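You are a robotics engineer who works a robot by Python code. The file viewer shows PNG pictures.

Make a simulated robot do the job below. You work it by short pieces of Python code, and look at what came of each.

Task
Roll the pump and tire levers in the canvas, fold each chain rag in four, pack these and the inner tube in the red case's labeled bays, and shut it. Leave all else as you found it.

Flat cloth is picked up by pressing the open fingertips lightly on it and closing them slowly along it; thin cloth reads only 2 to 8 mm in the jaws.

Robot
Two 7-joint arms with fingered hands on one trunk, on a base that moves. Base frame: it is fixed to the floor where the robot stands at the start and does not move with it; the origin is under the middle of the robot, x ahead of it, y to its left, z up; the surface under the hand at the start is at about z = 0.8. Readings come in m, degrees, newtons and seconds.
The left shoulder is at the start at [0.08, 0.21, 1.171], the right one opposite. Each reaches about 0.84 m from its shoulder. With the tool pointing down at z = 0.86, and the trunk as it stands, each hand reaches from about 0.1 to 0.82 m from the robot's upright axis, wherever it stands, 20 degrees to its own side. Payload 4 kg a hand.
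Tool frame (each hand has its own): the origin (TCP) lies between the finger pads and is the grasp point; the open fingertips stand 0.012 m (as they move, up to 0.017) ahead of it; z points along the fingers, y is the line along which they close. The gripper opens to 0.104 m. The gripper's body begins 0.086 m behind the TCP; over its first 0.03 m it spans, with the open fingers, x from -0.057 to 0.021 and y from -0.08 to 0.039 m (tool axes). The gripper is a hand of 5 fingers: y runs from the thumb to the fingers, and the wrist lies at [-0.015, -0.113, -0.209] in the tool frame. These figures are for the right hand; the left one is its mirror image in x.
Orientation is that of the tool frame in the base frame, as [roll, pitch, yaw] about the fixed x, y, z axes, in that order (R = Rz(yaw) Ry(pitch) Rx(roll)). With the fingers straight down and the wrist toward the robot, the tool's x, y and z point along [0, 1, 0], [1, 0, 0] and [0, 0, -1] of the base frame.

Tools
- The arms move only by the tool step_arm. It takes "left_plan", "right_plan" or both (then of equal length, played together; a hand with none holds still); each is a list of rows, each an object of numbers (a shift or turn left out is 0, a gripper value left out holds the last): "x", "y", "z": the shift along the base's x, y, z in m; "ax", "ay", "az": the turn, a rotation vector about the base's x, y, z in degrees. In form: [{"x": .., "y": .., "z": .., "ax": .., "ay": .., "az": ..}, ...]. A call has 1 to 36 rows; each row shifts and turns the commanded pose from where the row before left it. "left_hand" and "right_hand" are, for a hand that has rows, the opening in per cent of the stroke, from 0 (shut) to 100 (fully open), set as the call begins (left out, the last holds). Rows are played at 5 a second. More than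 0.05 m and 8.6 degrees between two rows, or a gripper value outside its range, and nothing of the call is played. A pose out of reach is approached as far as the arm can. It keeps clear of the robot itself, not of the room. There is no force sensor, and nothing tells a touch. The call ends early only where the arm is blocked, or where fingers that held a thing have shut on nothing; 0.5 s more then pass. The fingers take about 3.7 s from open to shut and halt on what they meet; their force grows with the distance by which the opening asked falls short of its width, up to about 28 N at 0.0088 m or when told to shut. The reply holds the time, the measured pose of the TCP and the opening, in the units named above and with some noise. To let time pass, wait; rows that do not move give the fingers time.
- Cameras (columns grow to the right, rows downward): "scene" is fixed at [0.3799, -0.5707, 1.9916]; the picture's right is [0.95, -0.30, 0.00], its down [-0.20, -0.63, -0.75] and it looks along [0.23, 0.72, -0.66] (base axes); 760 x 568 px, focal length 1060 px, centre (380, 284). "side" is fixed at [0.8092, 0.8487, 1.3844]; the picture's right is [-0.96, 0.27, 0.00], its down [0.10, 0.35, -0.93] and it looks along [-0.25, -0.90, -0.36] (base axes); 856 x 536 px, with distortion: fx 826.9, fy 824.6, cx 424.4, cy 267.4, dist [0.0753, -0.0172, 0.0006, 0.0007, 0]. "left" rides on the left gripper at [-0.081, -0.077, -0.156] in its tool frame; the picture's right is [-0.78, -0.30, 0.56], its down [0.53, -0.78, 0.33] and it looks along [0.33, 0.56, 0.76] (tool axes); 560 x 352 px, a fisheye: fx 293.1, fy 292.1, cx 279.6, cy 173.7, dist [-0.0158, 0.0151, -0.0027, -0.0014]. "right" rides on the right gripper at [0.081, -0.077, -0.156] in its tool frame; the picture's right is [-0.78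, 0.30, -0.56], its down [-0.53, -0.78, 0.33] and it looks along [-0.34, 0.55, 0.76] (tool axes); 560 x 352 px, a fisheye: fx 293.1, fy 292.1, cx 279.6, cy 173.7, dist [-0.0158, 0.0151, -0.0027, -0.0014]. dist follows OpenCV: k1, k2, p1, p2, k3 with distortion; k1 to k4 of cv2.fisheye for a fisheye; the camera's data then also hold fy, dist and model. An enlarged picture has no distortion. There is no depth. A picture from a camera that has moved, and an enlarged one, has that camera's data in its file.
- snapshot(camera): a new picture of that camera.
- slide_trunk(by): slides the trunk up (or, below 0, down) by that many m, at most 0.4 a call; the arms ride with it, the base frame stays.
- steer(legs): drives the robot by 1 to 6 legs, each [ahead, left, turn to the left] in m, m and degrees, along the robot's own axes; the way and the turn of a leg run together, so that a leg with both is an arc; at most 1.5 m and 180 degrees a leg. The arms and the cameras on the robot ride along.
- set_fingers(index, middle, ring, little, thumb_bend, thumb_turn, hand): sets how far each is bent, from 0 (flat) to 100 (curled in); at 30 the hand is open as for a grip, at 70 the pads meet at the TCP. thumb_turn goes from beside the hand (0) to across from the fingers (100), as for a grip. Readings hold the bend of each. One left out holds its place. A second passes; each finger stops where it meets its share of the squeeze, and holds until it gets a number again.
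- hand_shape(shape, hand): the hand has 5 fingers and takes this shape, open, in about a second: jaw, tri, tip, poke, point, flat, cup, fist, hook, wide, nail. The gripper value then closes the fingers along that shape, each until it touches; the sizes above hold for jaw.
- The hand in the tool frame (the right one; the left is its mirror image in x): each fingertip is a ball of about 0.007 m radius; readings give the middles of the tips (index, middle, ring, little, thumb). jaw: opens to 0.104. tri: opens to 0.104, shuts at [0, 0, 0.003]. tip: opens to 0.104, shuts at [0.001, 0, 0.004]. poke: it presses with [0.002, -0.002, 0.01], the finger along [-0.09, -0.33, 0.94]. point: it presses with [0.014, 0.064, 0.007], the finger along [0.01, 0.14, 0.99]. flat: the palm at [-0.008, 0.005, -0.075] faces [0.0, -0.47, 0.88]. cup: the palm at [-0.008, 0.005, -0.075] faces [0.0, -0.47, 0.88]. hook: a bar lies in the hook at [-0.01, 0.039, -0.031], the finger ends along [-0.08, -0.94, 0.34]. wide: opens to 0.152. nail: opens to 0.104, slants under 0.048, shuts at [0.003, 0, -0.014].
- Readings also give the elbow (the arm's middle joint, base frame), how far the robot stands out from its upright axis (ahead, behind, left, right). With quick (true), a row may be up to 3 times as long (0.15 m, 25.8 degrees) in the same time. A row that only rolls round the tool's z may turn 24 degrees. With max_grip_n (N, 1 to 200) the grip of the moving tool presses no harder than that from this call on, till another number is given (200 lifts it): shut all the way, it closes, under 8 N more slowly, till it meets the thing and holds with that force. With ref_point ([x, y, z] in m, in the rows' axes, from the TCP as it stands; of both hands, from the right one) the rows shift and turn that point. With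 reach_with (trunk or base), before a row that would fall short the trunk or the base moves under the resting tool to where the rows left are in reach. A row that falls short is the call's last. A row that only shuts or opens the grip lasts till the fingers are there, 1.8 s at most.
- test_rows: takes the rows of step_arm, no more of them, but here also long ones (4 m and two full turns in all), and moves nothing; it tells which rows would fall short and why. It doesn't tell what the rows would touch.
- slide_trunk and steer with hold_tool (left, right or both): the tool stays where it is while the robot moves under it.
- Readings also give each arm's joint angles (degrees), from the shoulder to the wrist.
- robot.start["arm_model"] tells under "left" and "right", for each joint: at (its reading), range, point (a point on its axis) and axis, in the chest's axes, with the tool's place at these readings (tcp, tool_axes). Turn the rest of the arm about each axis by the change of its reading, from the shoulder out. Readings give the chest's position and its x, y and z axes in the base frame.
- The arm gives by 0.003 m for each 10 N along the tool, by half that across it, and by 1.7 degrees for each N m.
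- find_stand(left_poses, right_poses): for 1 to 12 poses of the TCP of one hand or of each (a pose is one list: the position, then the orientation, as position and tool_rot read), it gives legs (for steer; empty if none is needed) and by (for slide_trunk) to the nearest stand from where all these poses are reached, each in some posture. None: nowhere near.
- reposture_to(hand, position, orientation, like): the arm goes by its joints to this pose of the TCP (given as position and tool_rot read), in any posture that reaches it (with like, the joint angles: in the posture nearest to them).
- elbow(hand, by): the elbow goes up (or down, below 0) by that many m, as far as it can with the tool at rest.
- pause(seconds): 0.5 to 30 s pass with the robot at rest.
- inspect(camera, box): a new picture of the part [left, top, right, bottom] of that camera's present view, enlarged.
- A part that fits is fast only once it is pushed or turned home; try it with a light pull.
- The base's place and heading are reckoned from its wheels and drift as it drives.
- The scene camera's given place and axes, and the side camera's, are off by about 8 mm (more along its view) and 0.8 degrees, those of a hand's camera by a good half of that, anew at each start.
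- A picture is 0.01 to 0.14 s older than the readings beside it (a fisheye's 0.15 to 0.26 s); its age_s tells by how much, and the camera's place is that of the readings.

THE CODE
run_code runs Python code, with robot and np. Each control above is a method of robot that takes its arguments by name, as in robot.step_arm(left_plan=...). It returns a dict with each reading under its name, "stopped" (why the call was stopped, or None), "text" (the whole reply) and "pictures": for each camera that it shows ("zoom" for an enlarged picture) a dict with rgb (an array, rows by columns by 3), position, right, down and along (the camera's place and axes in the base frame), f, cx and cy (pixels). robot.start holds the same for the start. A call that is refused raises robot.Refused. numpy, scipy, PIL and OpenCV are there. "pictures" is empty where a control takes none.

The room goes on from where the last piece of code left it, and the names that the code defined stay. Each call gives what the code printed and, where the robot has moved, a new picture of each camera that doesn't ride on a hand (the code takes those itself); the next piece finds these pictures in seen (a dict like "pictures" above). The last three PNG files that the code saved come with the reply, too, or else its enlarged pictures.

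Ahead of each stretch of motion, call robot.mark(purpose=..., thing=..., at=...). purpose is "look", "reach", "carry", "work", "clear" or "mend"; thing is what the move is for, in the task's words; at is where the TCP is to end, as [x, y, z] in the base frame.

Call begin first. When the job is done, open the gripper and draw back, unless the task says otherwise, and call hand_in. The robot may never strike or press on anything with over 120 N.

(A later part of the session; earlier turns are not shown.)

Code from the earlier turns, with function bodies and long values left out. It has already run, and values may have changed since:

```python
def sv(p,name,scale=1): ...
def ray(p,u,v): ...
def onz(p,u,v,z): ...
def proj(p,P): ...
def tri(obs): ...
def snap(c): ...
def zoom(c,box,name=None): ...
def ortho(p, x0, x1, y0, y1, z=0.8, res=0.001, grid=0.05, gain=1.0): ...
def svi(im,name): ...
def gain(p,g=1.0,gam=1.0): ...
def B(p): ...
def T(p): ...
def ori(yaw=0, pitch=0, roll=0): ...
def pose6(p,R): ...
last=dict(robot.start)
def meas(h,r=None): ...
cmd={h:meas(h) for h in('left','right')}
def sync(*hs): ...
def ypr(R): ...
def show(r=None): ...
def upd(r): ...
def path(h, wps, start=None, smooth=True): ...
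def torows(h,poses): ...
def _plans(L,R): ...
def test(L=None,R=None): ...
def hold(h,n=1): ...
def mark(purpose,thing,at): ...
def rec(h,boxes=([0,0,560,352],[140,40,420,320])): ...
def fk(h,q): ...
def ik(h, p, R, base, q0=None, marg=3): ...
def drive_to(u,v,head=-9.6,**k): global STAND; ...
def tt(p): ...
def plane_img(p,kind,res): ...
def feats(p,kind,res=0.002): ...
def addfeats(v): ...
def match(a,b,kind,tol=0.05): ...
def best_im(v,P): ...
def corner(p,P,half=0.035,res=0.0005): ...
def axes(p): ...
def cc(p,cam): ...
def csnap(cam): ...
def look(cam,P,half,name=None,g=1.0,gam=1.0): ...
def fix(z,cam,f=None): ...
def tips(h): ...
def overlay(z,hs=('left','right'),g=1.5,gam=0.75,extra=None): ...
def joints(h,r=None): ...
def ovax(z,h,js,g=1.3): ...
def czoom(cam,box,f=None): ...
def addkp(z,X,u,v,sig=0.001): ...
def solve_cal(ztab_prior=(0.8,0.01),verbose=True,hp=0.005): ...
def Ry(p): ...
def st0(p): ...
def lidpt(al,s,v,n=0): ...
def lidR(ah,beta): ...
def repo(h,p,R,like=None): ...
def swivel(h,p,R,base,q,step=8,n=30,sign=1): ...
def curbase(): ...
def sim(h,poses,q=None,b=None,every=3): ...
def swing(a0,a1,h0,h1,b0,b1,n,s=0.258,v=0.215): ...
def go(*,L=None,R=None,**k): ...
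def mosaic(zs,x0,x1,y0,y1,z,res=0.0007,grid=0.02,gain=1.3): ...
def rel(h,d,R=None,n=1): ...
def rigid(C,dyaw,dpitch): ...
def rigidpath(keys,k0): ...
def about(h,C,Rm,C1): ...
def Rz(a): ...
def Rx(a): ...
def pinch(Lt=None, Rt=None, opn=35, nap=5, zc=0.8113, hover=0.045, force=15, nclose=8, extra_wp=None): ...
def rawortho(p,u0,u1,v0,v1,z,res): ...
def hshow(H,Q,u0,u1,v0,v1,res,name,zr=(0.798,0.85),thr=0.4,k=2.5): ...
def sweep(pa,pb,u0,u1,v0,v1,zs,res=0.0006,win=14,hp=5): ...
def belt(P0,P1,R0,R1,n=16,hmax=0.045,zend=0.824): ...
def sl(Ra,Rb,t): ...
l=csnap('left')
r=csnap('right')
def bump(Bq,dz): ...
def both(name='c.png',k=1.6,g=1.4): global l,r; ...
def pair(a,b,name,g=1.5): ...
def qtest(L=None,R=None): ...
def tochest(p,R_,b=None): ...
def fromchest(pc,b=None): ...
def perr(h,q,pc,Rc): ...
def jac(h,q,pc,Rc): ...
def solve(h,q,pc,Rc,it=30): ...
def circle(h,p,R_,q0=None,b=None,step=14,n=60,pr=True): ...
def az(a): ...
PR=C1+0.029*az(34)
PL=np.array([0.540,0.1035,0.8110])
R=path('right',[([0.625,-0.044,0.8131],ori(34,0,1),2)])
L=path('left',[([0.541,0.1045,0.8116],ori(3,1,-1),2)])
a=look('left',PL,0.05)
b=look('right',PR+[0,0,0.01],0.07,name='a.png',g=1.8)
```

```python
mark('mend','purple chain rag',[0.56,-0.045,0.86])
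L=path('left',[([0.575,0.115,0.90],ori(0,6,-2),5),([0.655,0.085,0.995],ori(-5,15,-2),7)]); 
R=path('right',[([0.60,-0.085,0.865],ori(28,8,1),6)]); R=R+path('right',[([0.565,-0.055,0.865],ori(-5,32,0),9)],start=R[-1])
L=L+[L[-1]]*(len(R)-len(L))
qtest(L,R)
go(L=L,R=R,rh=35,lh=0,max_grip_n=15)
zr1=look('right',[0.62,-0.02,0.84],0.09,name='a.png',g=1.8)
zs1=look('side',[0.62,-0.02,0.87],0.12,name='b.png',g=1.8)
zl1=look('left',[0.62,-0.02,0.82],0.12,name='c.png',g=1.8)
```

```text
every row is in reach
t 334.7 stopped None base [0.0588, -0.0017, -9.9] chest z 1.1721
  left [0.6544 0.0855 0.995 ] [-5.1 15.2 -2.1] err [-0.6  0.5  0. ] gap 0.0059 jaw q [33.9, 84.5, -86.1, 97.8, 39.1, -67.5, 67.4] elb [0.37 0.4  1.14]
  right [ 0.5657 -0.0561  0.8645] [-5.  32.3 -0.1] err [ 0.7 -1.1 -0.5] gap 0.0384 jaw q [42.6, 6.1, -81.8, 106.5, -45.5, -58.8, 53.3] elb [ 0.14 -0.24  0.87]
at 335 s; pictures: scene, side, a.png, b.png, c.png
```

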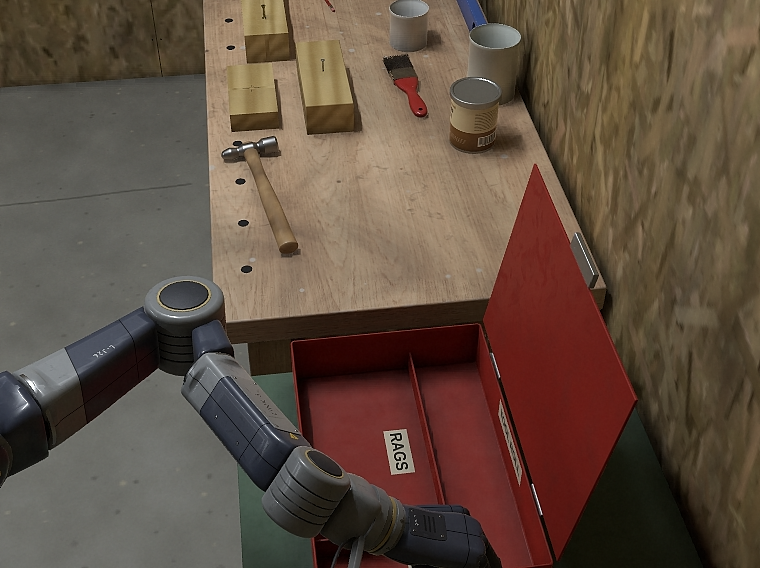

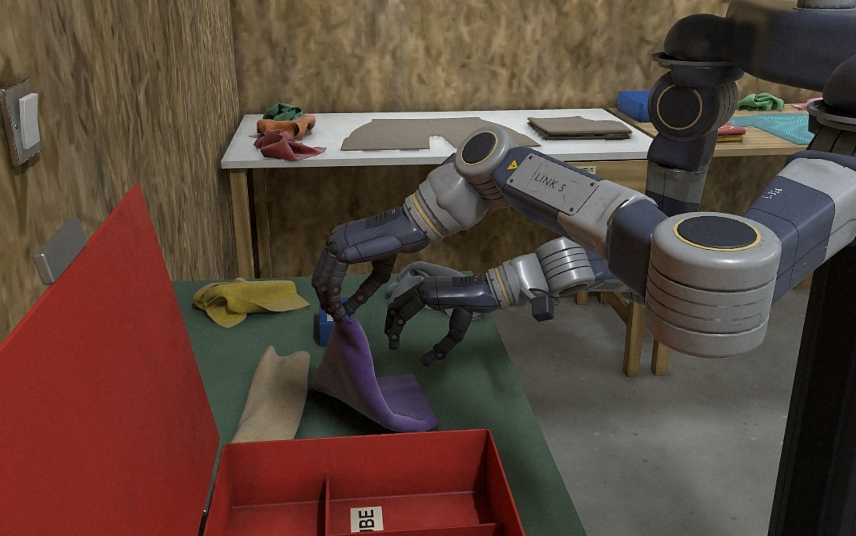

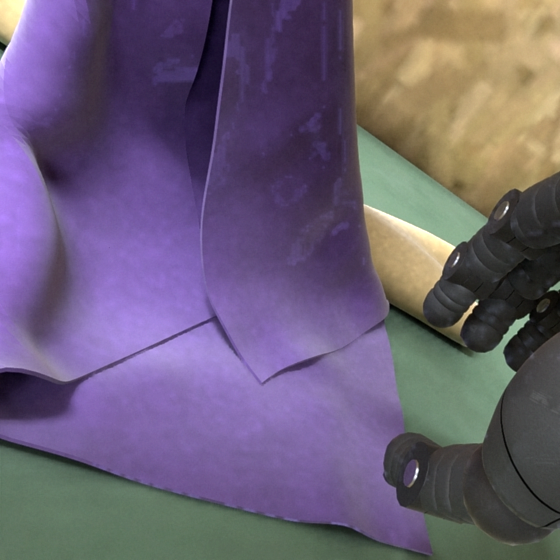

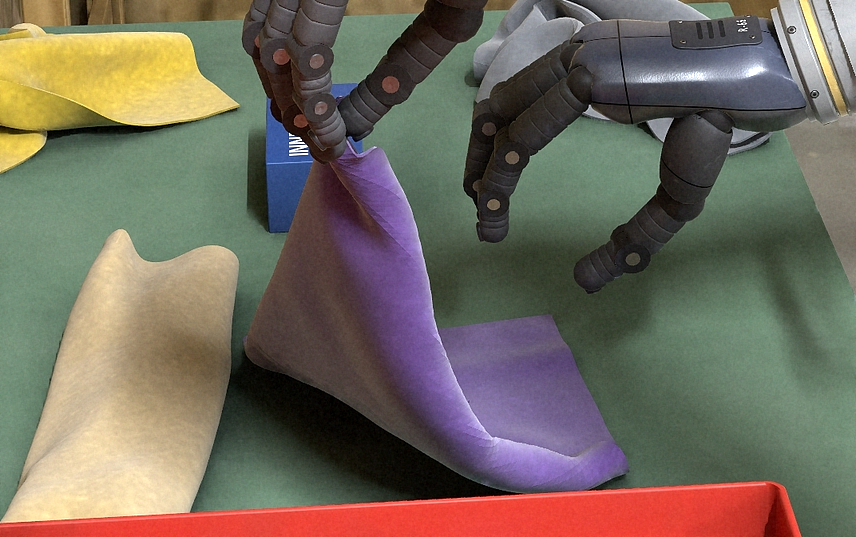

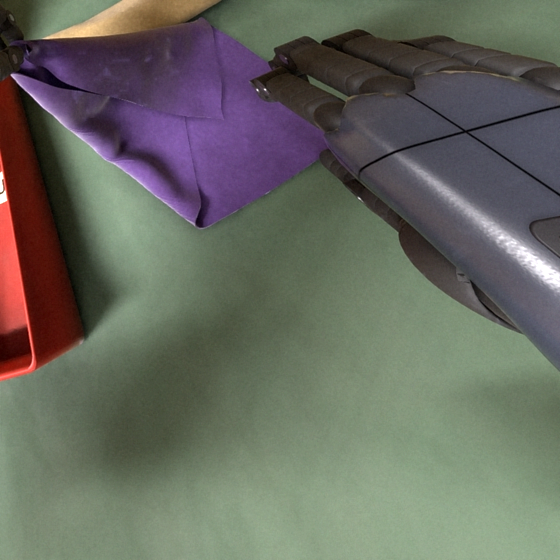

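```python
r_=robot.elbow(hand='right',by=0.12); upd(r_); show()
go(L=path('left',[([0.655,0.075,1.045],ori(-5,18,-2),5)]))
zr1=look('right',[0.62,-0.02,0.84],0.09,name='a.png',g=1.8)
zs1=look('side',[0.62,-0.02,0.87],0.12,name='b.png',g=1.8)
zl1=look('left',[0.62,-0.02,0.82],0.10,name='c.png',g=1.8)
```

```text
t 336.6 stopped None base [0.0588, -0.0017, -9.9] chest z 1.1729
  left [0.6545 0.0856 0.9945] [-5.1 14.7 -2.1] err [-0.5  0.6 -0.5] gap 0.0059 jaw q [33.8, 84.5, -86.1, 97.6, 39.7, -67.7, 67.0] elb [0.38 0.4  1.14]
  right [ 0.5646 -0.0569  0.8644] [-5.1 32.3 -0.1] err [-0.4 -1.9 -0.6] gap 0.0384 jaw q [33.6, 51.4, -109.9, 106.7, -22.2, -85.3, 92.9] elb [ 0.32 -0.35  0.99]
t 338.0 stopped None base [0.0588, -0.0017, -9.9] chest z 1.1728
  left [0.6547 0.075  1.0452] [-5.1 17.7 -1.8] err [-0.3  0.   0.2] gap 0.0059 jaw q [32.1, 89.5, -81.6, 98.4, 42.3, -71.4, 67.0] elb [0.38 0.39 1.17]
  right [ 0.5649 -0.0572  0.8647] [-5.  32.3 -0.1] err [-0.1 -2.2 -0.3] gap 0.0384 jaw q [33.3, 52.1, -110.2, 106.7, -21.7, -85.5, 93.5] elb [ 0.33 -0.35  0.99]
at 339 s; pictures: scene, side, a.png, b.png, c.png
```

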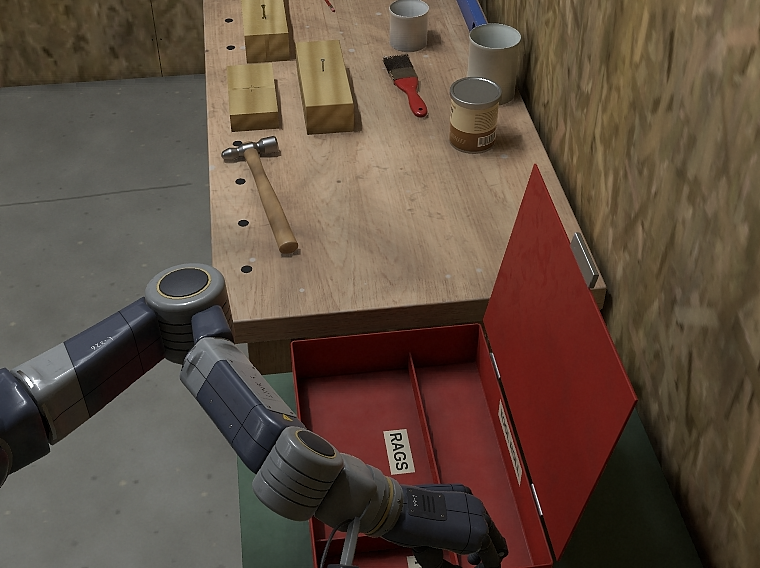

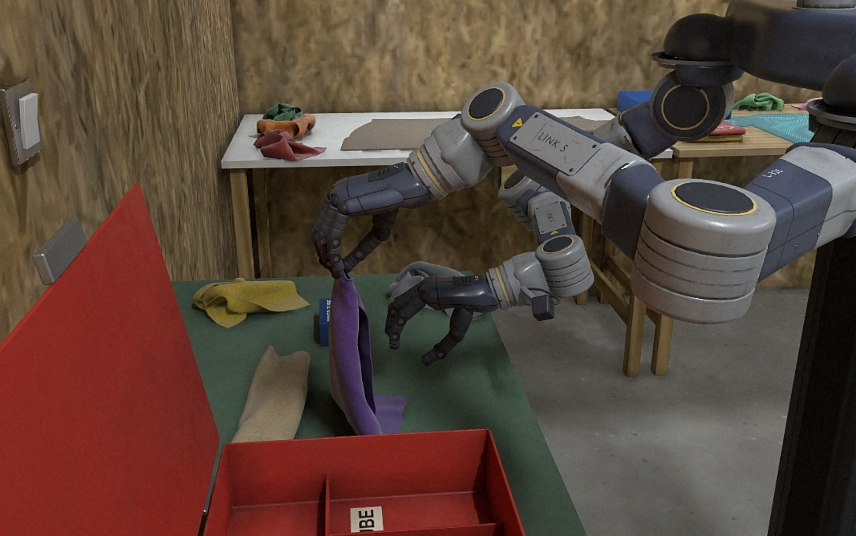

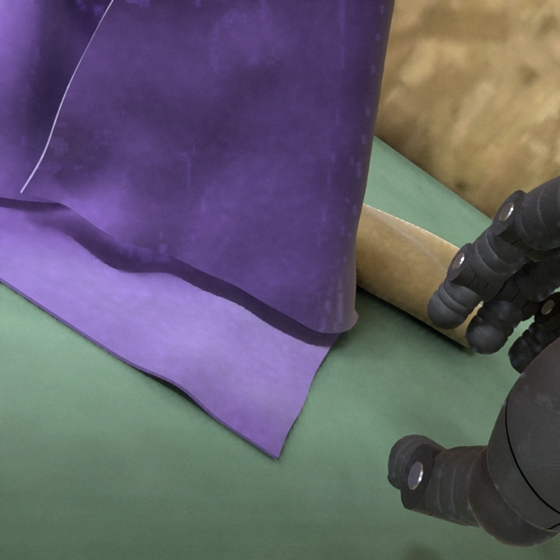

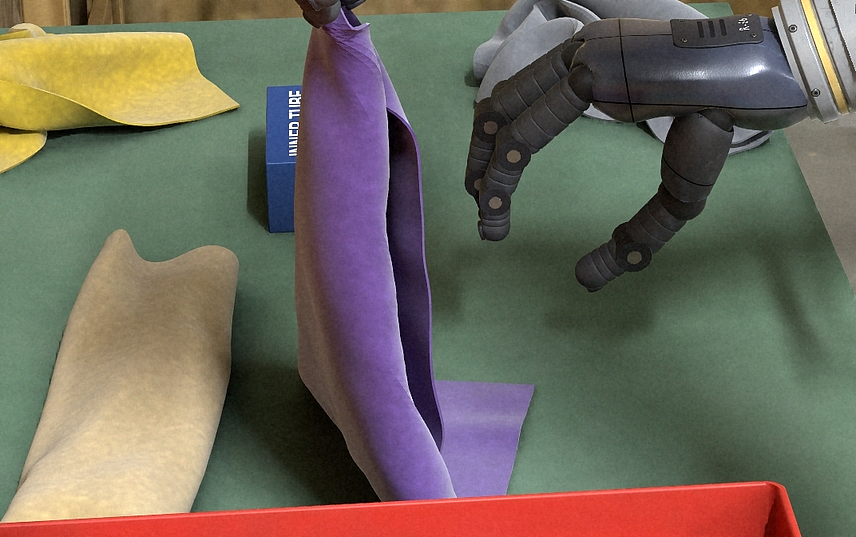

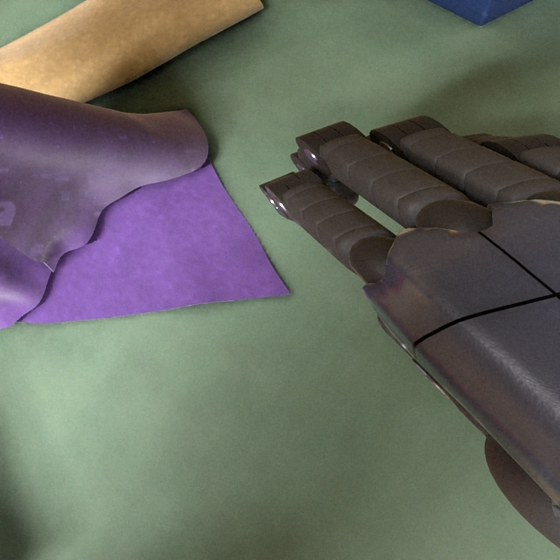

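```python
print('R',tri([(zr1,22,192),(zl1,52,270)]))
print('Lo',tri([(zr1,280,459),(zl1,290,294),(zs1,534,385)]))
print('fold end',tri([(zr1,357,316),(zl1,192,111)]))
print('fold end2',tri([(zr1,345,331),(zl1,210,150)]))
a=look('right',[0.655,-0.045,0.83],0.05); b=look('left',[0.655,-0.045,0.83],0.05); pair(a,b,'a.png',g=2)
zs=np.arange(0.798,0.90,0.002)
H1,Q1=sweep(zl1,zr1,0.55,0.72,-0.10,0.12,zs)
hshow(H1,Q1,0.55,0.72,-0.10,0.12,0.0006,'b.png',zr=(0.8,0.9),thr=0.4,k=2)
```

```text
R (array([0.6237, 0.0706, 0.812 ]), array([0.0036, 0.0036]))
Lo (array([ 0.5724, -0.0359,  0.7997]), array([0.001 , 0.001 , 0.0009]))
fold end (array([ 0.673 , -0.0646,  0.8063]), array([0.0007, 0.0007]))
fold end2 (array([ 0.6456, -0.0542,  0.8121]), array([0.0008, 0.0008]))
at 342 s; pictures: a.png, b.png
```

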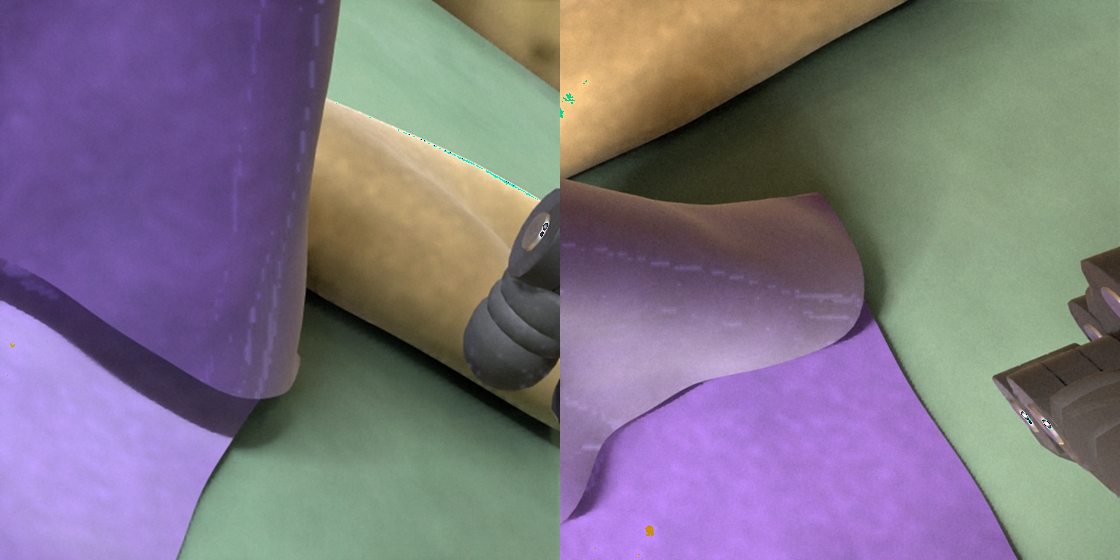

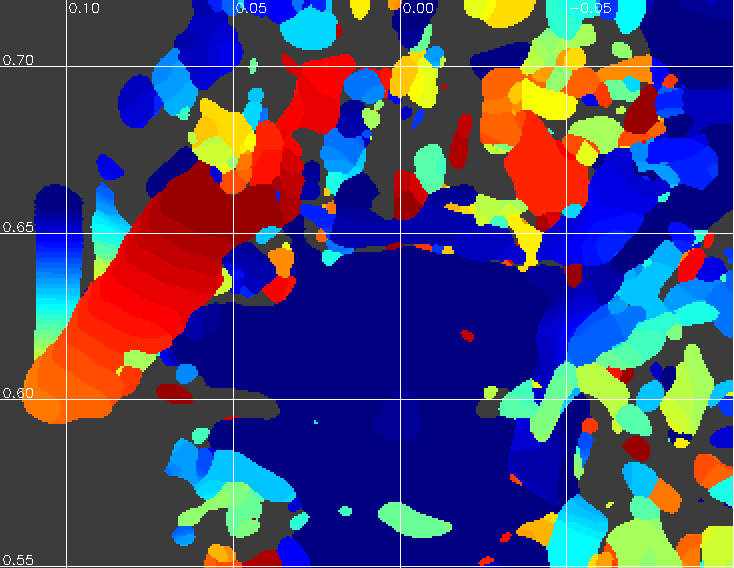

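```python
mark('reach','purple chain rag',[0.658,-0.035,0.825])
RR=ori(0,14,2)
R=path('right',[([0.63,-0.10,0.855],ori(-2,20,2),4),([0.657,-0.085,0.830],RR,3),([0.658,-0.035,0.825],RR,4)])
go(R=R,rh=55,max_grip_n=20)
a=look('right',[0.655,-0.035,0.83],0.06,g=1.8,name='a.png')
go(R=hold('right',2),rh=0,max_grip_n=20)
a=look('right',[0.655,-0.035,0.83],0.06,g=1.8,name='b.png')
```

```text
t 344.4 stopped None base [0.0588, -0.0017, -9.9] chest z 1.1731
  left [0.6549 0.0758 1.0449] [-5.1 17.7 -1.8] err [-0.1  0.8 -0.1] gap 0.0059 jaw q [32.2, 89.4, -81.6, 98.5, 42.2, -71.4, 67.1] elb [0.38 0.39 1.17]
  right [ 0.6578 -0.0367  0.8241] [ 0.  14.2  2.1] err [-0.2 -1.7 -0.9] gap 0.0555 jaw q [23.8, 62.8, -96.5, 83.1, 12.6, -62.0, 81.2] elb [ 0.37 -0.33  1.04]
t 347.9 stopped None base [0.0588, -0.0017, -9.9] chest z 1.1731
  left [0.6549 0.0756 1.0449] [-5.1 17.7 -1.8] err [-0.1  0.6 -0.1] gap 0.0059 jaw q [32.2, 89.4, -81.6, 98.5, 42.2, -71.4, 67.1] elb [0.38 0.39 1.17]
  right [ 0.658  -0.0367  0.8246] [ 0.  14.1  2. ] err [ 0.  -1.7 -0.4] gap 0.0 jaw q [23.7, 62.9, -96.5, 83.0, 12.8, -62.0, 81.1] elb [ 0.37 -0.33  1.04]
at 348 s; pictures: scene, side, a.png, b.png
```

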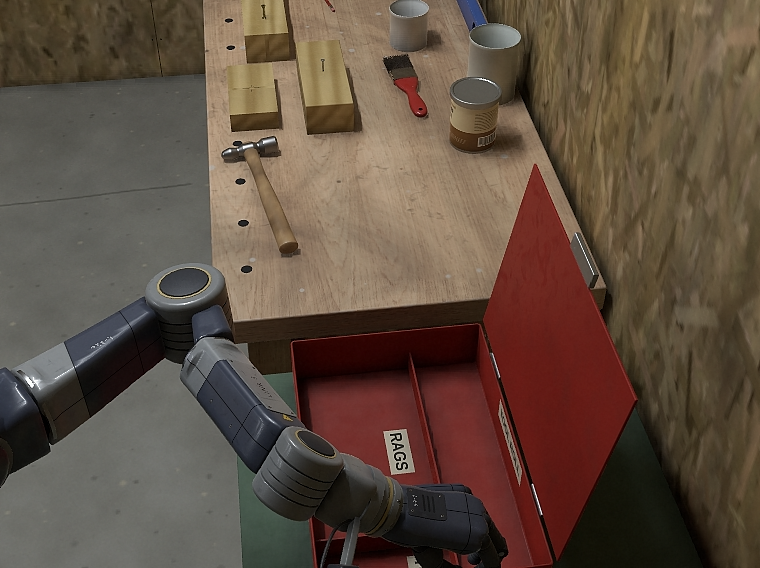

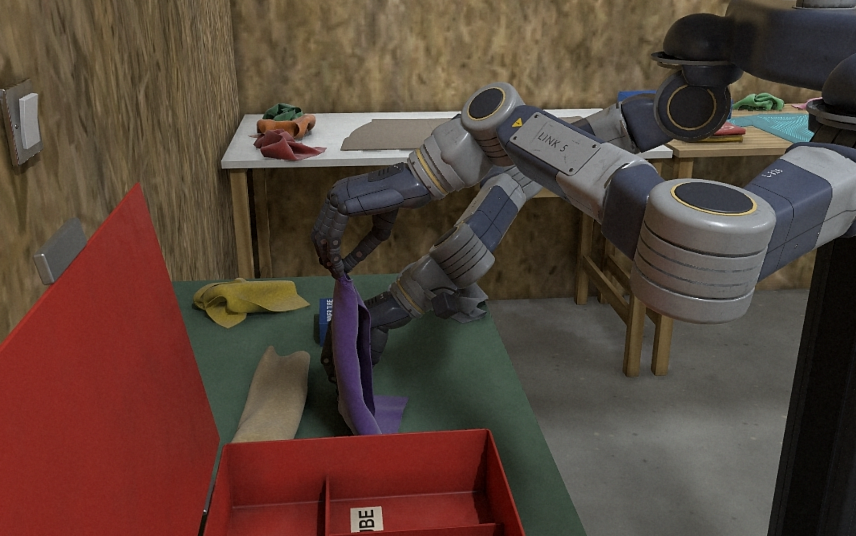

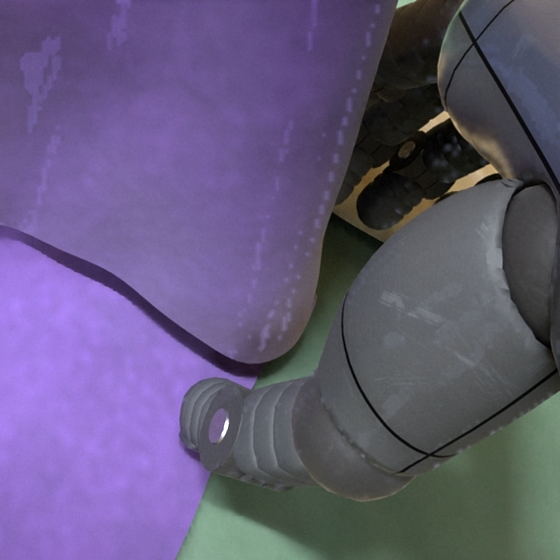

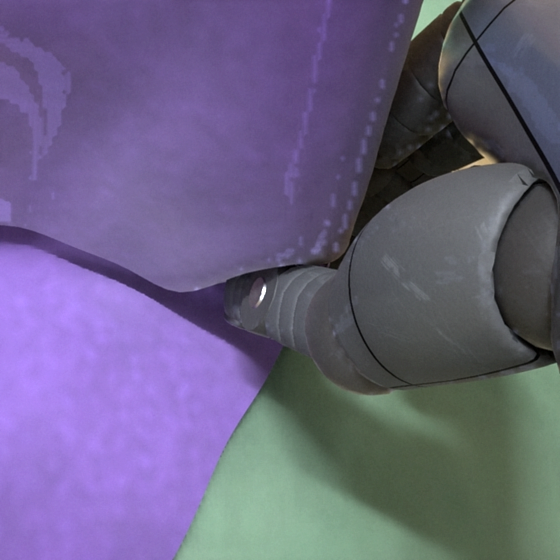

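```python
mark('work','purple chain rag',[0.53,-0.115,1.0])
pl=cmd['left'][0].copy(); pr=cmd['right'][0].copy()
print(np.linalg.norm(pl-pr))
L=[];R=[]
n=14
for i in range(1,n+1):
    t=i/n; s=t*t*(3-2*t)
    a=np.radians(63.4+(22-63.4)*s); d=0.246+0.002*s
    l_=pl+(np.array([0.545,0.11,1.10])-pl)*s
    r_=l_+np.array([0.003*(1-s),-d*np.cos(a),-d*np.sin(a)])
    L.append((l_,sl(cmd['left'][1],ori(-8,10,-2),s))); R.append((r_,sl(cmd['right'][1],ori(8,8,2),s)))
qtest(L,R); sim('right',R,every=7); 
go(L=L[:7],R=R[:7])
look('side',[0.6,0.0,0.95],0.17,name='a.png',g=1.6); both('b.png',k=1.4)
```

```text
0.2459857719462652
every row is in reach
   6 [ 0.602 -0.089  0.905] [ 39.  71. -95. 104.  27. -68.  71.] elb [ 0.34 -0.4   1.08] wr [ 0.45 -0.12  1.09]
   13 [ 0.545 -0.12   1.007] [ 48.  84. -81. 118.  51. -77.  62.] elb [ 0.32 -0.44  1.14] wr [ 0.4  -0.16  1.2 ]
t 351.0 stopped None base [0.0588, -0.0017, -9.9] chest z 1.1734
  left [0.5993 0.093  1.0725] [-6.5 13.9 -2. ] err [-0.7  0.5  0. ] gap 0.0059 jaw q [38.4, 93.3, -75.6, 107.8, 52.7, -77.8, 65.1] elb [0.36 0.42 1.19]
  right [ 0.6016 -0.0905  0.9051] [ 4.  11.2  1.7] err [ 0.1 -1.5  0.1] gap 0.0 jaw q [39.7, 71.7, -94.8, 105.0, 26.8, -68.5, 71.3] elb [ 0.34 -0.4   1.08]
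at 352 s; pictures: scene, side, a.png, b.png
```

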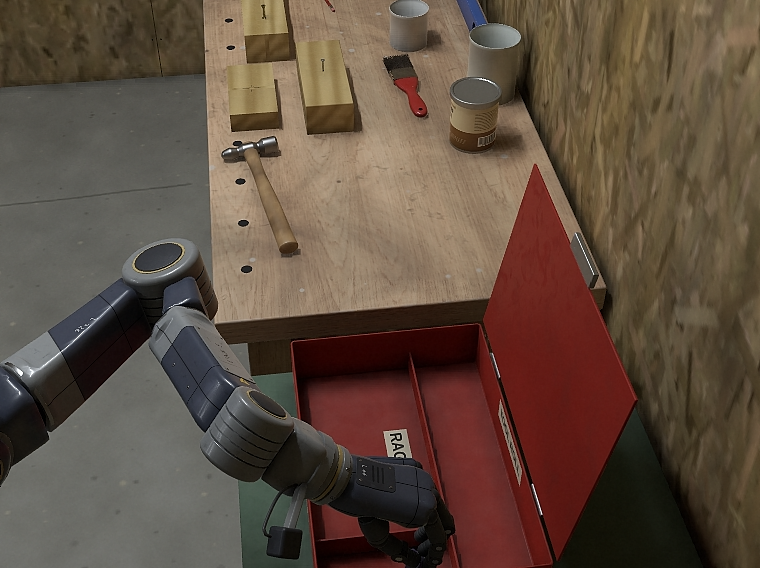

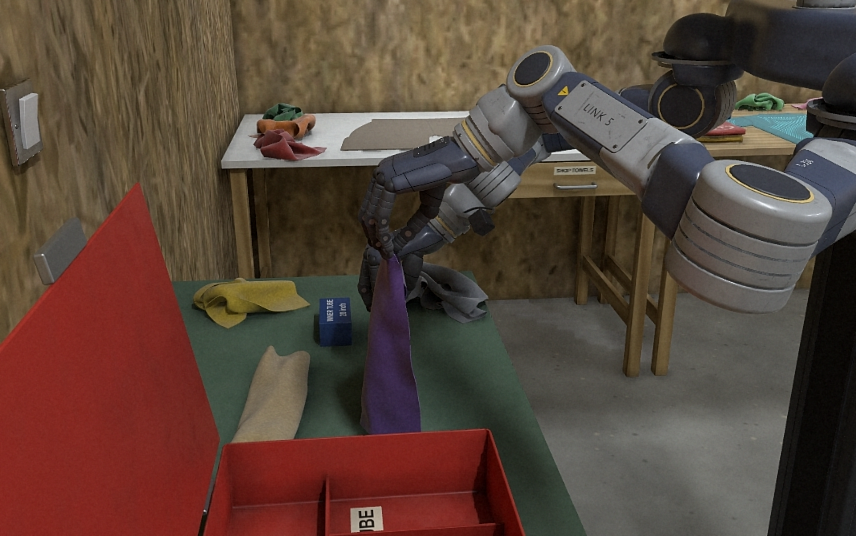

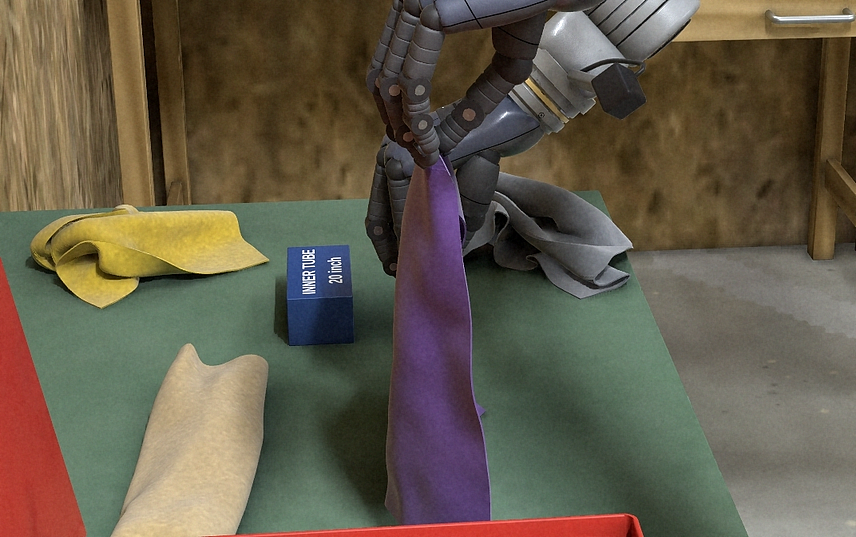

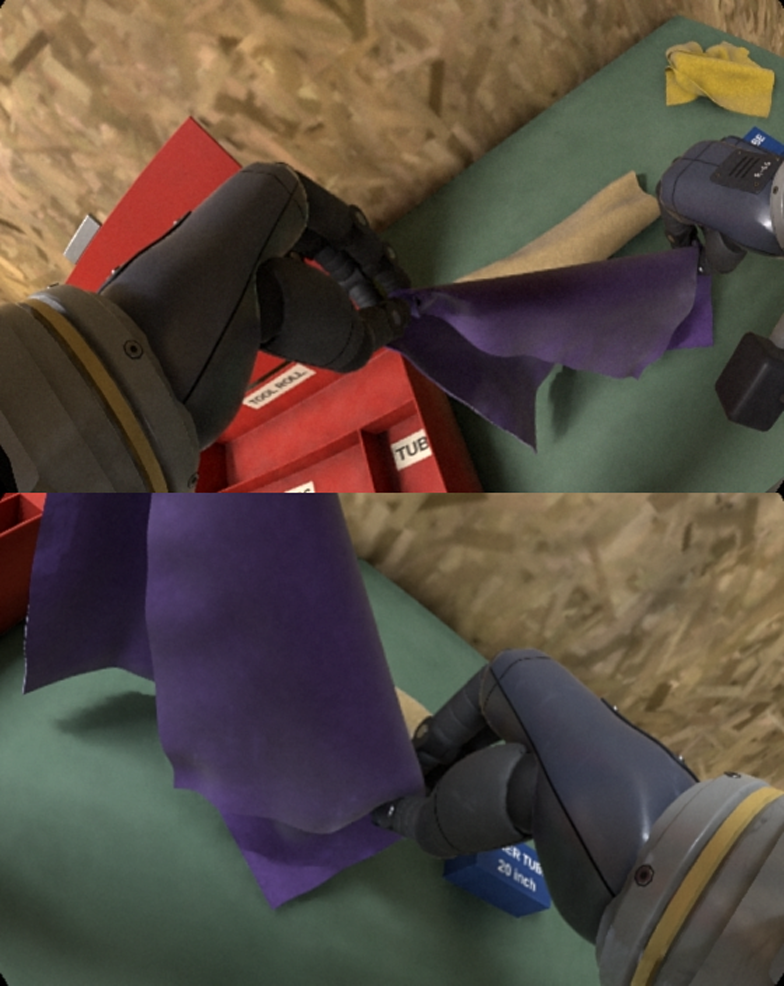

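```python
go(L=L[7:]+[L[-1]]*2,R=R[7:]+[R[-1]]*2)
zs1=look('side',[0.55,0.0,0.95],0.17,name='a.png',g=1.6); both('b.png',k=1.4)
```

```text
t 355.3 stopped None base [0.0588, -0.0017, -9.9] chest z 1.1727
  left [0.5445 0.1101 1.1005] [-8.1  9.9 -2.1] err [-0.5  0.1  0.5] gap 0.0059 jaw q [43.7, 96.6, -66.6, 114.5, 64.6, -85.2, 62.6] elb [0.34 0.44 1.2 ]
  right [ 0.5446 -0.1208  1.0069] [7.8 8.1 1.8] err [-0.4 -0.8 -0.2] gap 0.0 jaw q [48.7, 84.0, -80.0, 118.6, 50.7, -77.8, 62.3] elb [ 0.32 -0.44  1.14]
at 356 s; pictures: scene, side, a.png, b.png
```

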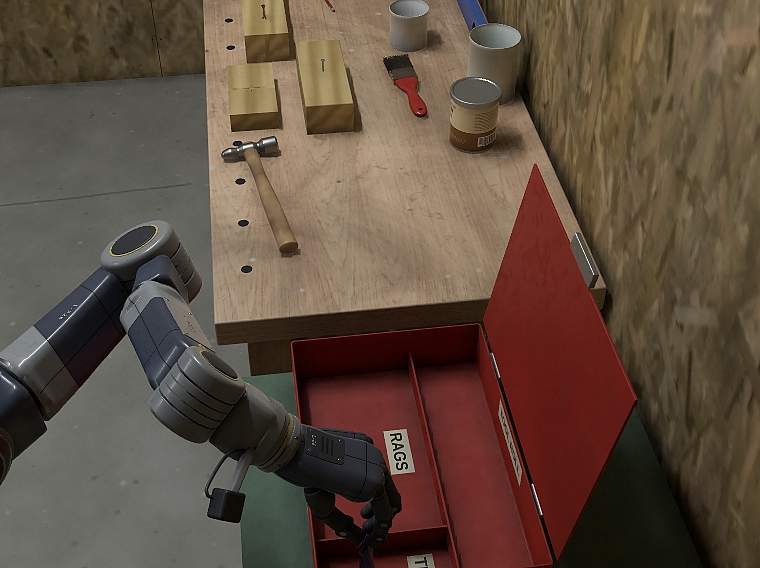

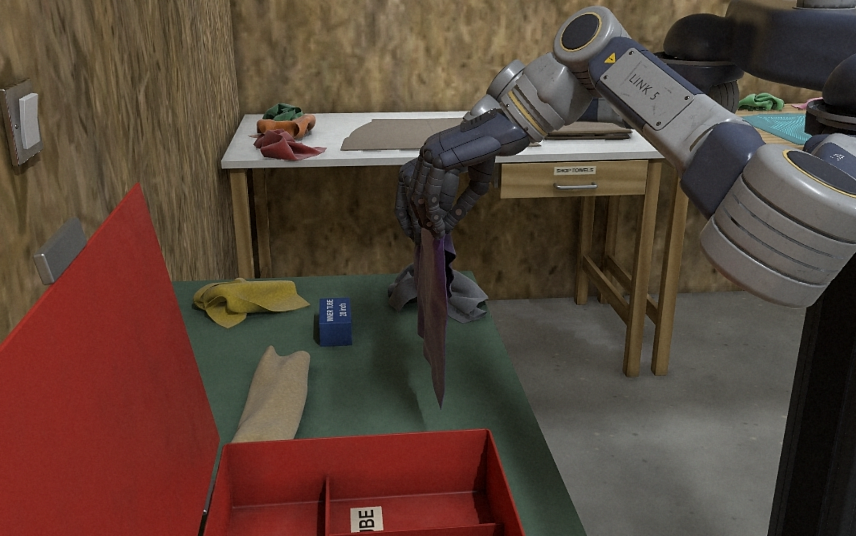

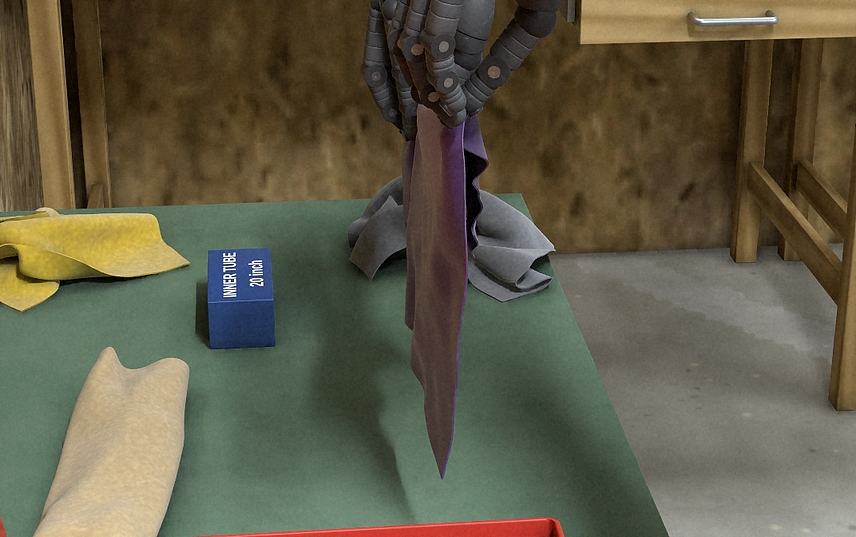

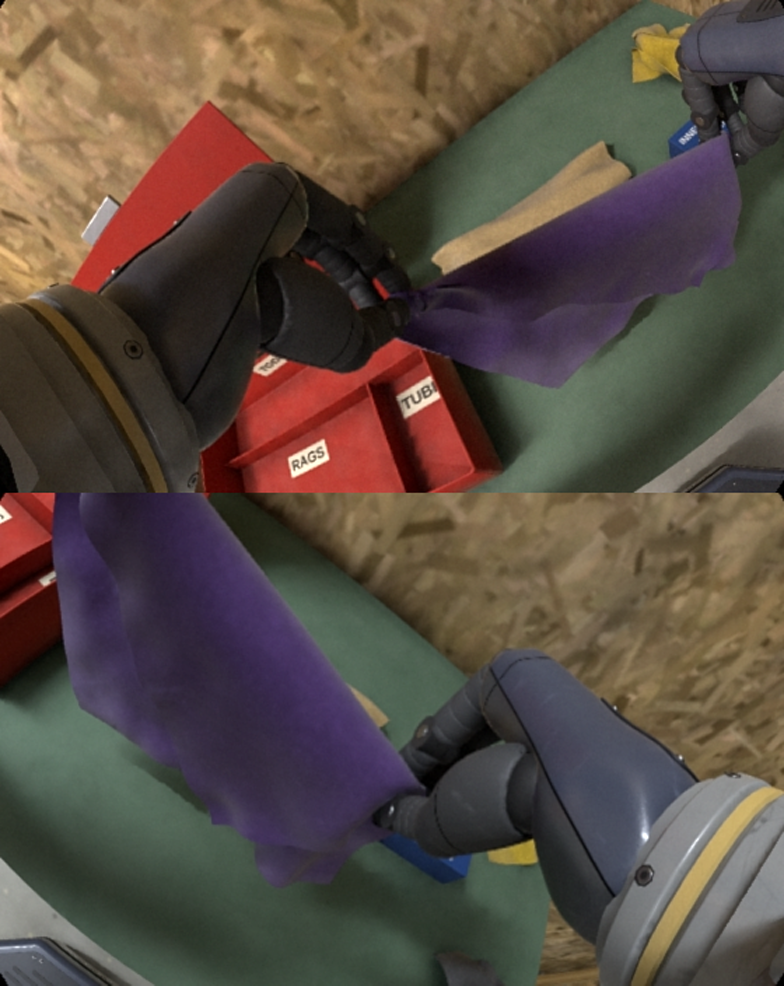

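```python
print('Lc',tri([(l,556/1.4,387/1.4),(r,78/1.4,(707-493)/1.4),(zs1,443,478)]))
print('Lo',tri([(r,330/1.4,(882-493)/1.4),(zs1,410,328)]), tri([(r,277/1.4,(887-493)/1.4),(zs1,410,328)]))
a=look('right',[0.55,-0.08,0.90],0.10,g=2.0,name='a.png')
b=look('side',[0.55,-0.03,0.90],0.10,g=2.0,name='b.png')
c=look('left',[0.55,-0.03,0.90],0.16,g=2.0,name='c.png')
```

```text
Lc (array([0.544 , 0.0856, 0.8479]), array([0.0024, 0.004 , 0.0064]))
Lo (array([ 0.5518, -0.1659,  0.8334]), array([0.0091, 0.0091])) (array([ 0.5385, -0.1331,  0.8394]), array([0.0095, 0.0095]))
at 357 s; pictures: a.png, b.png, c.png
```

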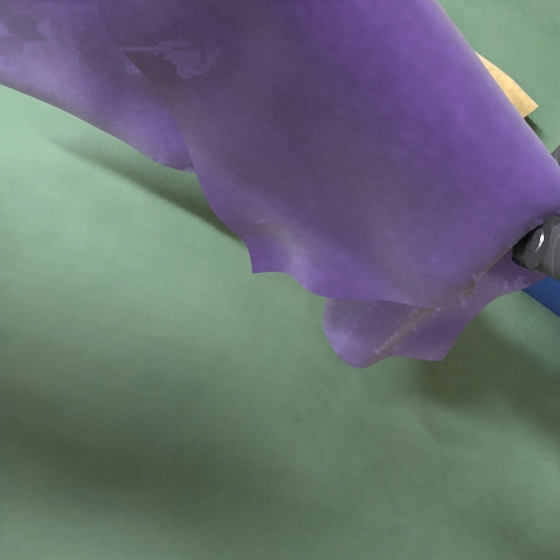

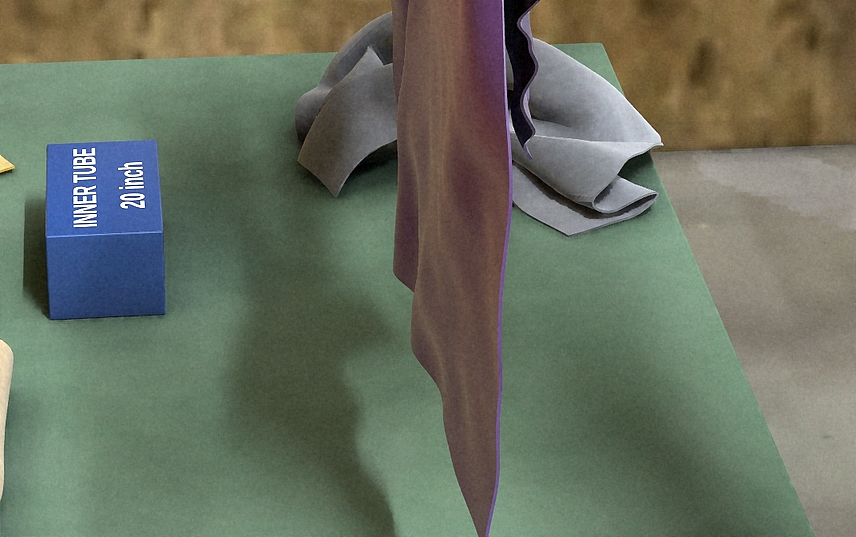

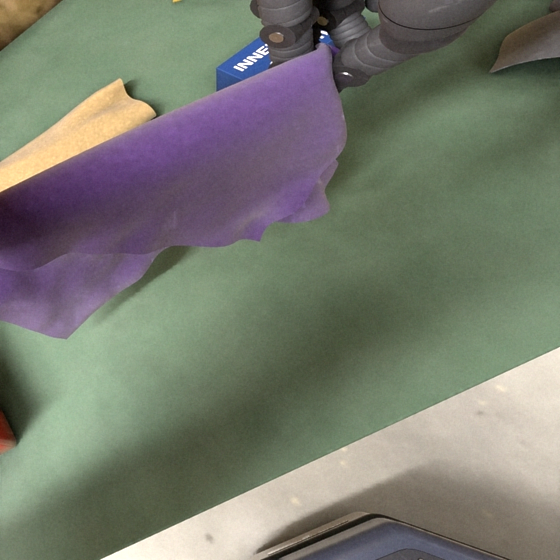

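```python
mark('work','purple chain rag',[0.675,0.0,0.85])
L=path('left',[([0.505,0.112,1.062],ori(-8,8,-2),4)]); R=path('right',[([0.505,-0.115,0.969],ori(8,6,2),4)])
L+=path('left',[([0.56,0.112,1.03],ori(-8,6,-2),4),([0.665,0.112,0.925],ori(-8,2,-2),8),([0.70,0.114,0.865],ori(-8,0,-2),4)],start=L[-1],smooth=False)
R+=path('right',[([0.56,-0.115,0.937],ori(8,4,2),4),([0.655,-0.115,0.845],ori(8,0,2),8),([0.665,-0.122,0.83],ori(8,0,2),4)],start=R[-1],smooth=False)
qtest(L,R)
go(L=L,R=R)
zs1=look('side',[0.60,0.0,0.84],0.15,name='a.png',g=1.6); both('b.png',k=1.4)
```

```text
every row is in reach
t 361.9 stopped None base [0.0588, -0.0017, -9.9] chest z 1.1722
  left [0.6989 0.1138 0.8652] [-8.1 -0.1 -2.1] err [-1.1 -0.2  0.2] gap 0.0059 jaw q [28.9, 75.0, -89.9, 71.7, 52.3, -55.2, 44.4] elb [0.38 0.37 1.1 ]
  right [ 0.6647 -0.1233  0.8299] [ 8.  -0.1  2.1] err [-0.3 -1.3 -0.1] gap 0.0 jaw q [35.5, 70.3, -94.0, 78.8, 46.2, -53.3, 47.7] elb [ 0.35 -0.39  1.07]
at 362 s; pictures: scene, side, a.png, b.png
```

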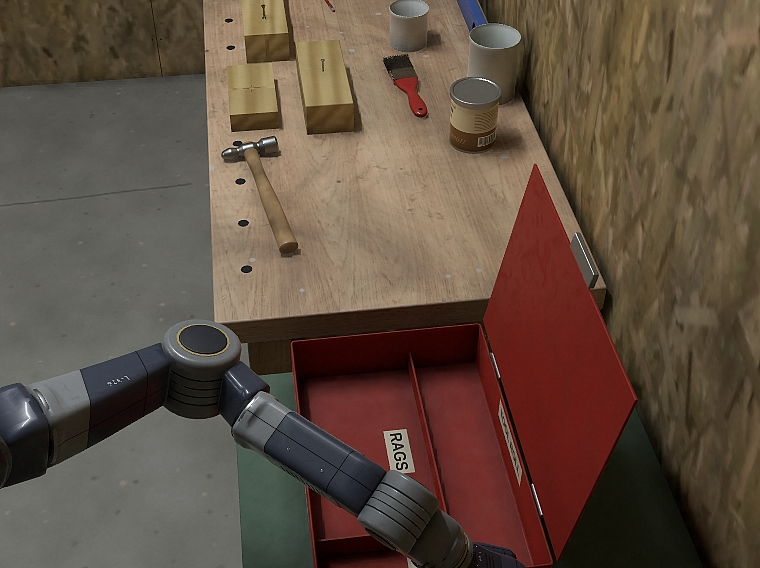

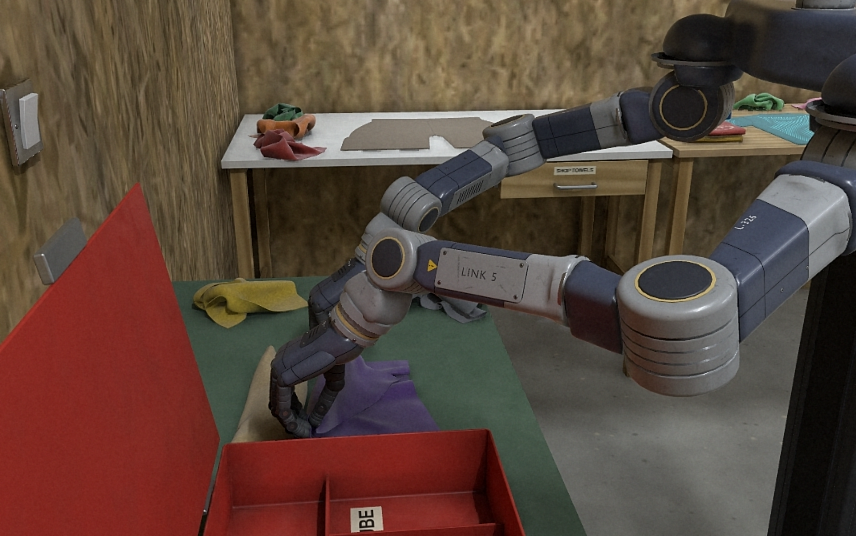

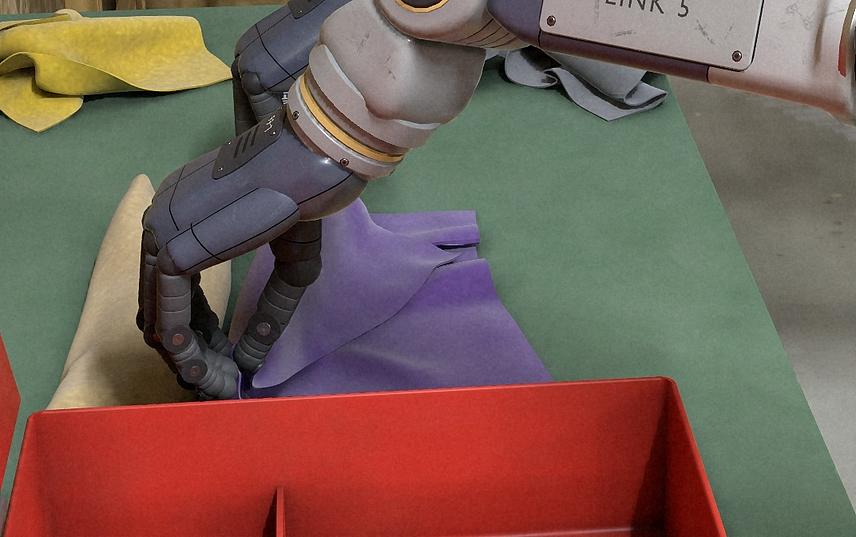

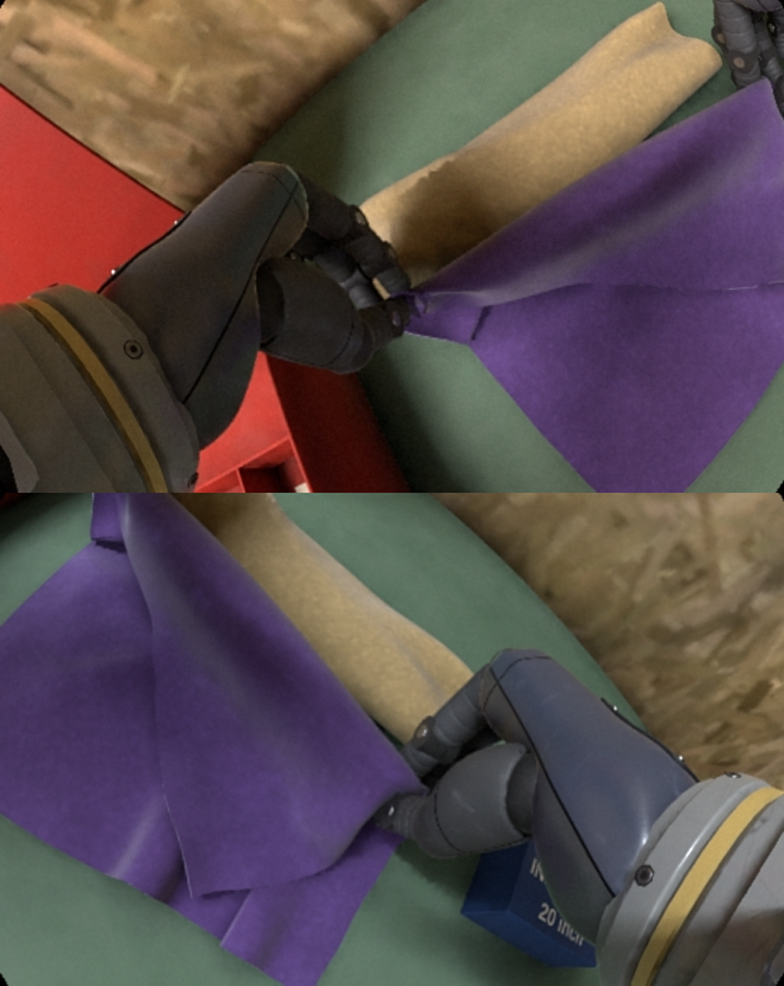

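```python
mark('reach','purple chain rag',[0.55,-0.03,0.90])
L=hold('left',3)+path('left',[([0.69,0.116,0.905],ori(-8,0,-2),3),([0.535,0.095,0.905],ori(-20,2,-2),8)])
R=hold('right',3)+path('right',[([0.662,-0.150,0.875],ori(8,0,2),3),([0.56,-0.15,0.905],ori(20,2,2),8)])
go(L=L,R=R,lh=35,rh=35,max_grip_n=20)
both('b.png',k=1.4)
svi(np.hstack([ortho(l,0.46,0.76,-0.2,0.18,z=0.803,res=0.0007,grid=0.05,gain=1.7),ortho(r,0.46,0.76,-0.2,0.18,z=0.803,res=0.0007,grid=0.05,gain=1.7)]),'a.png')
```

```text
t 366.2 stopped None base [0.0588, -0.0017, -9.9] chest z 1.1725
  left [0.5339 0.095  0.9057] [-19.9   2.   -2.1] err [-1.1 -0.   0.7] gap 0.0366 jaw q [46.8, 74.8, -94.2, 112.7, 45.3, -64.7, 53.4] elb [0.32 0.44 1.1 ]
  right [ 0.56   -0.151   0.9042] [19.8  1.8  2. ] err [ 0.  -1.  -0.8] gap 0.0353 jaw q [56.5, 76.2, -93.9, 107.9, 54.1, -57.3, 38.8] elb [ 0.28 -0.46  1.1 ]
at 366 s; pictures: scene, side, b.png, a.png
```

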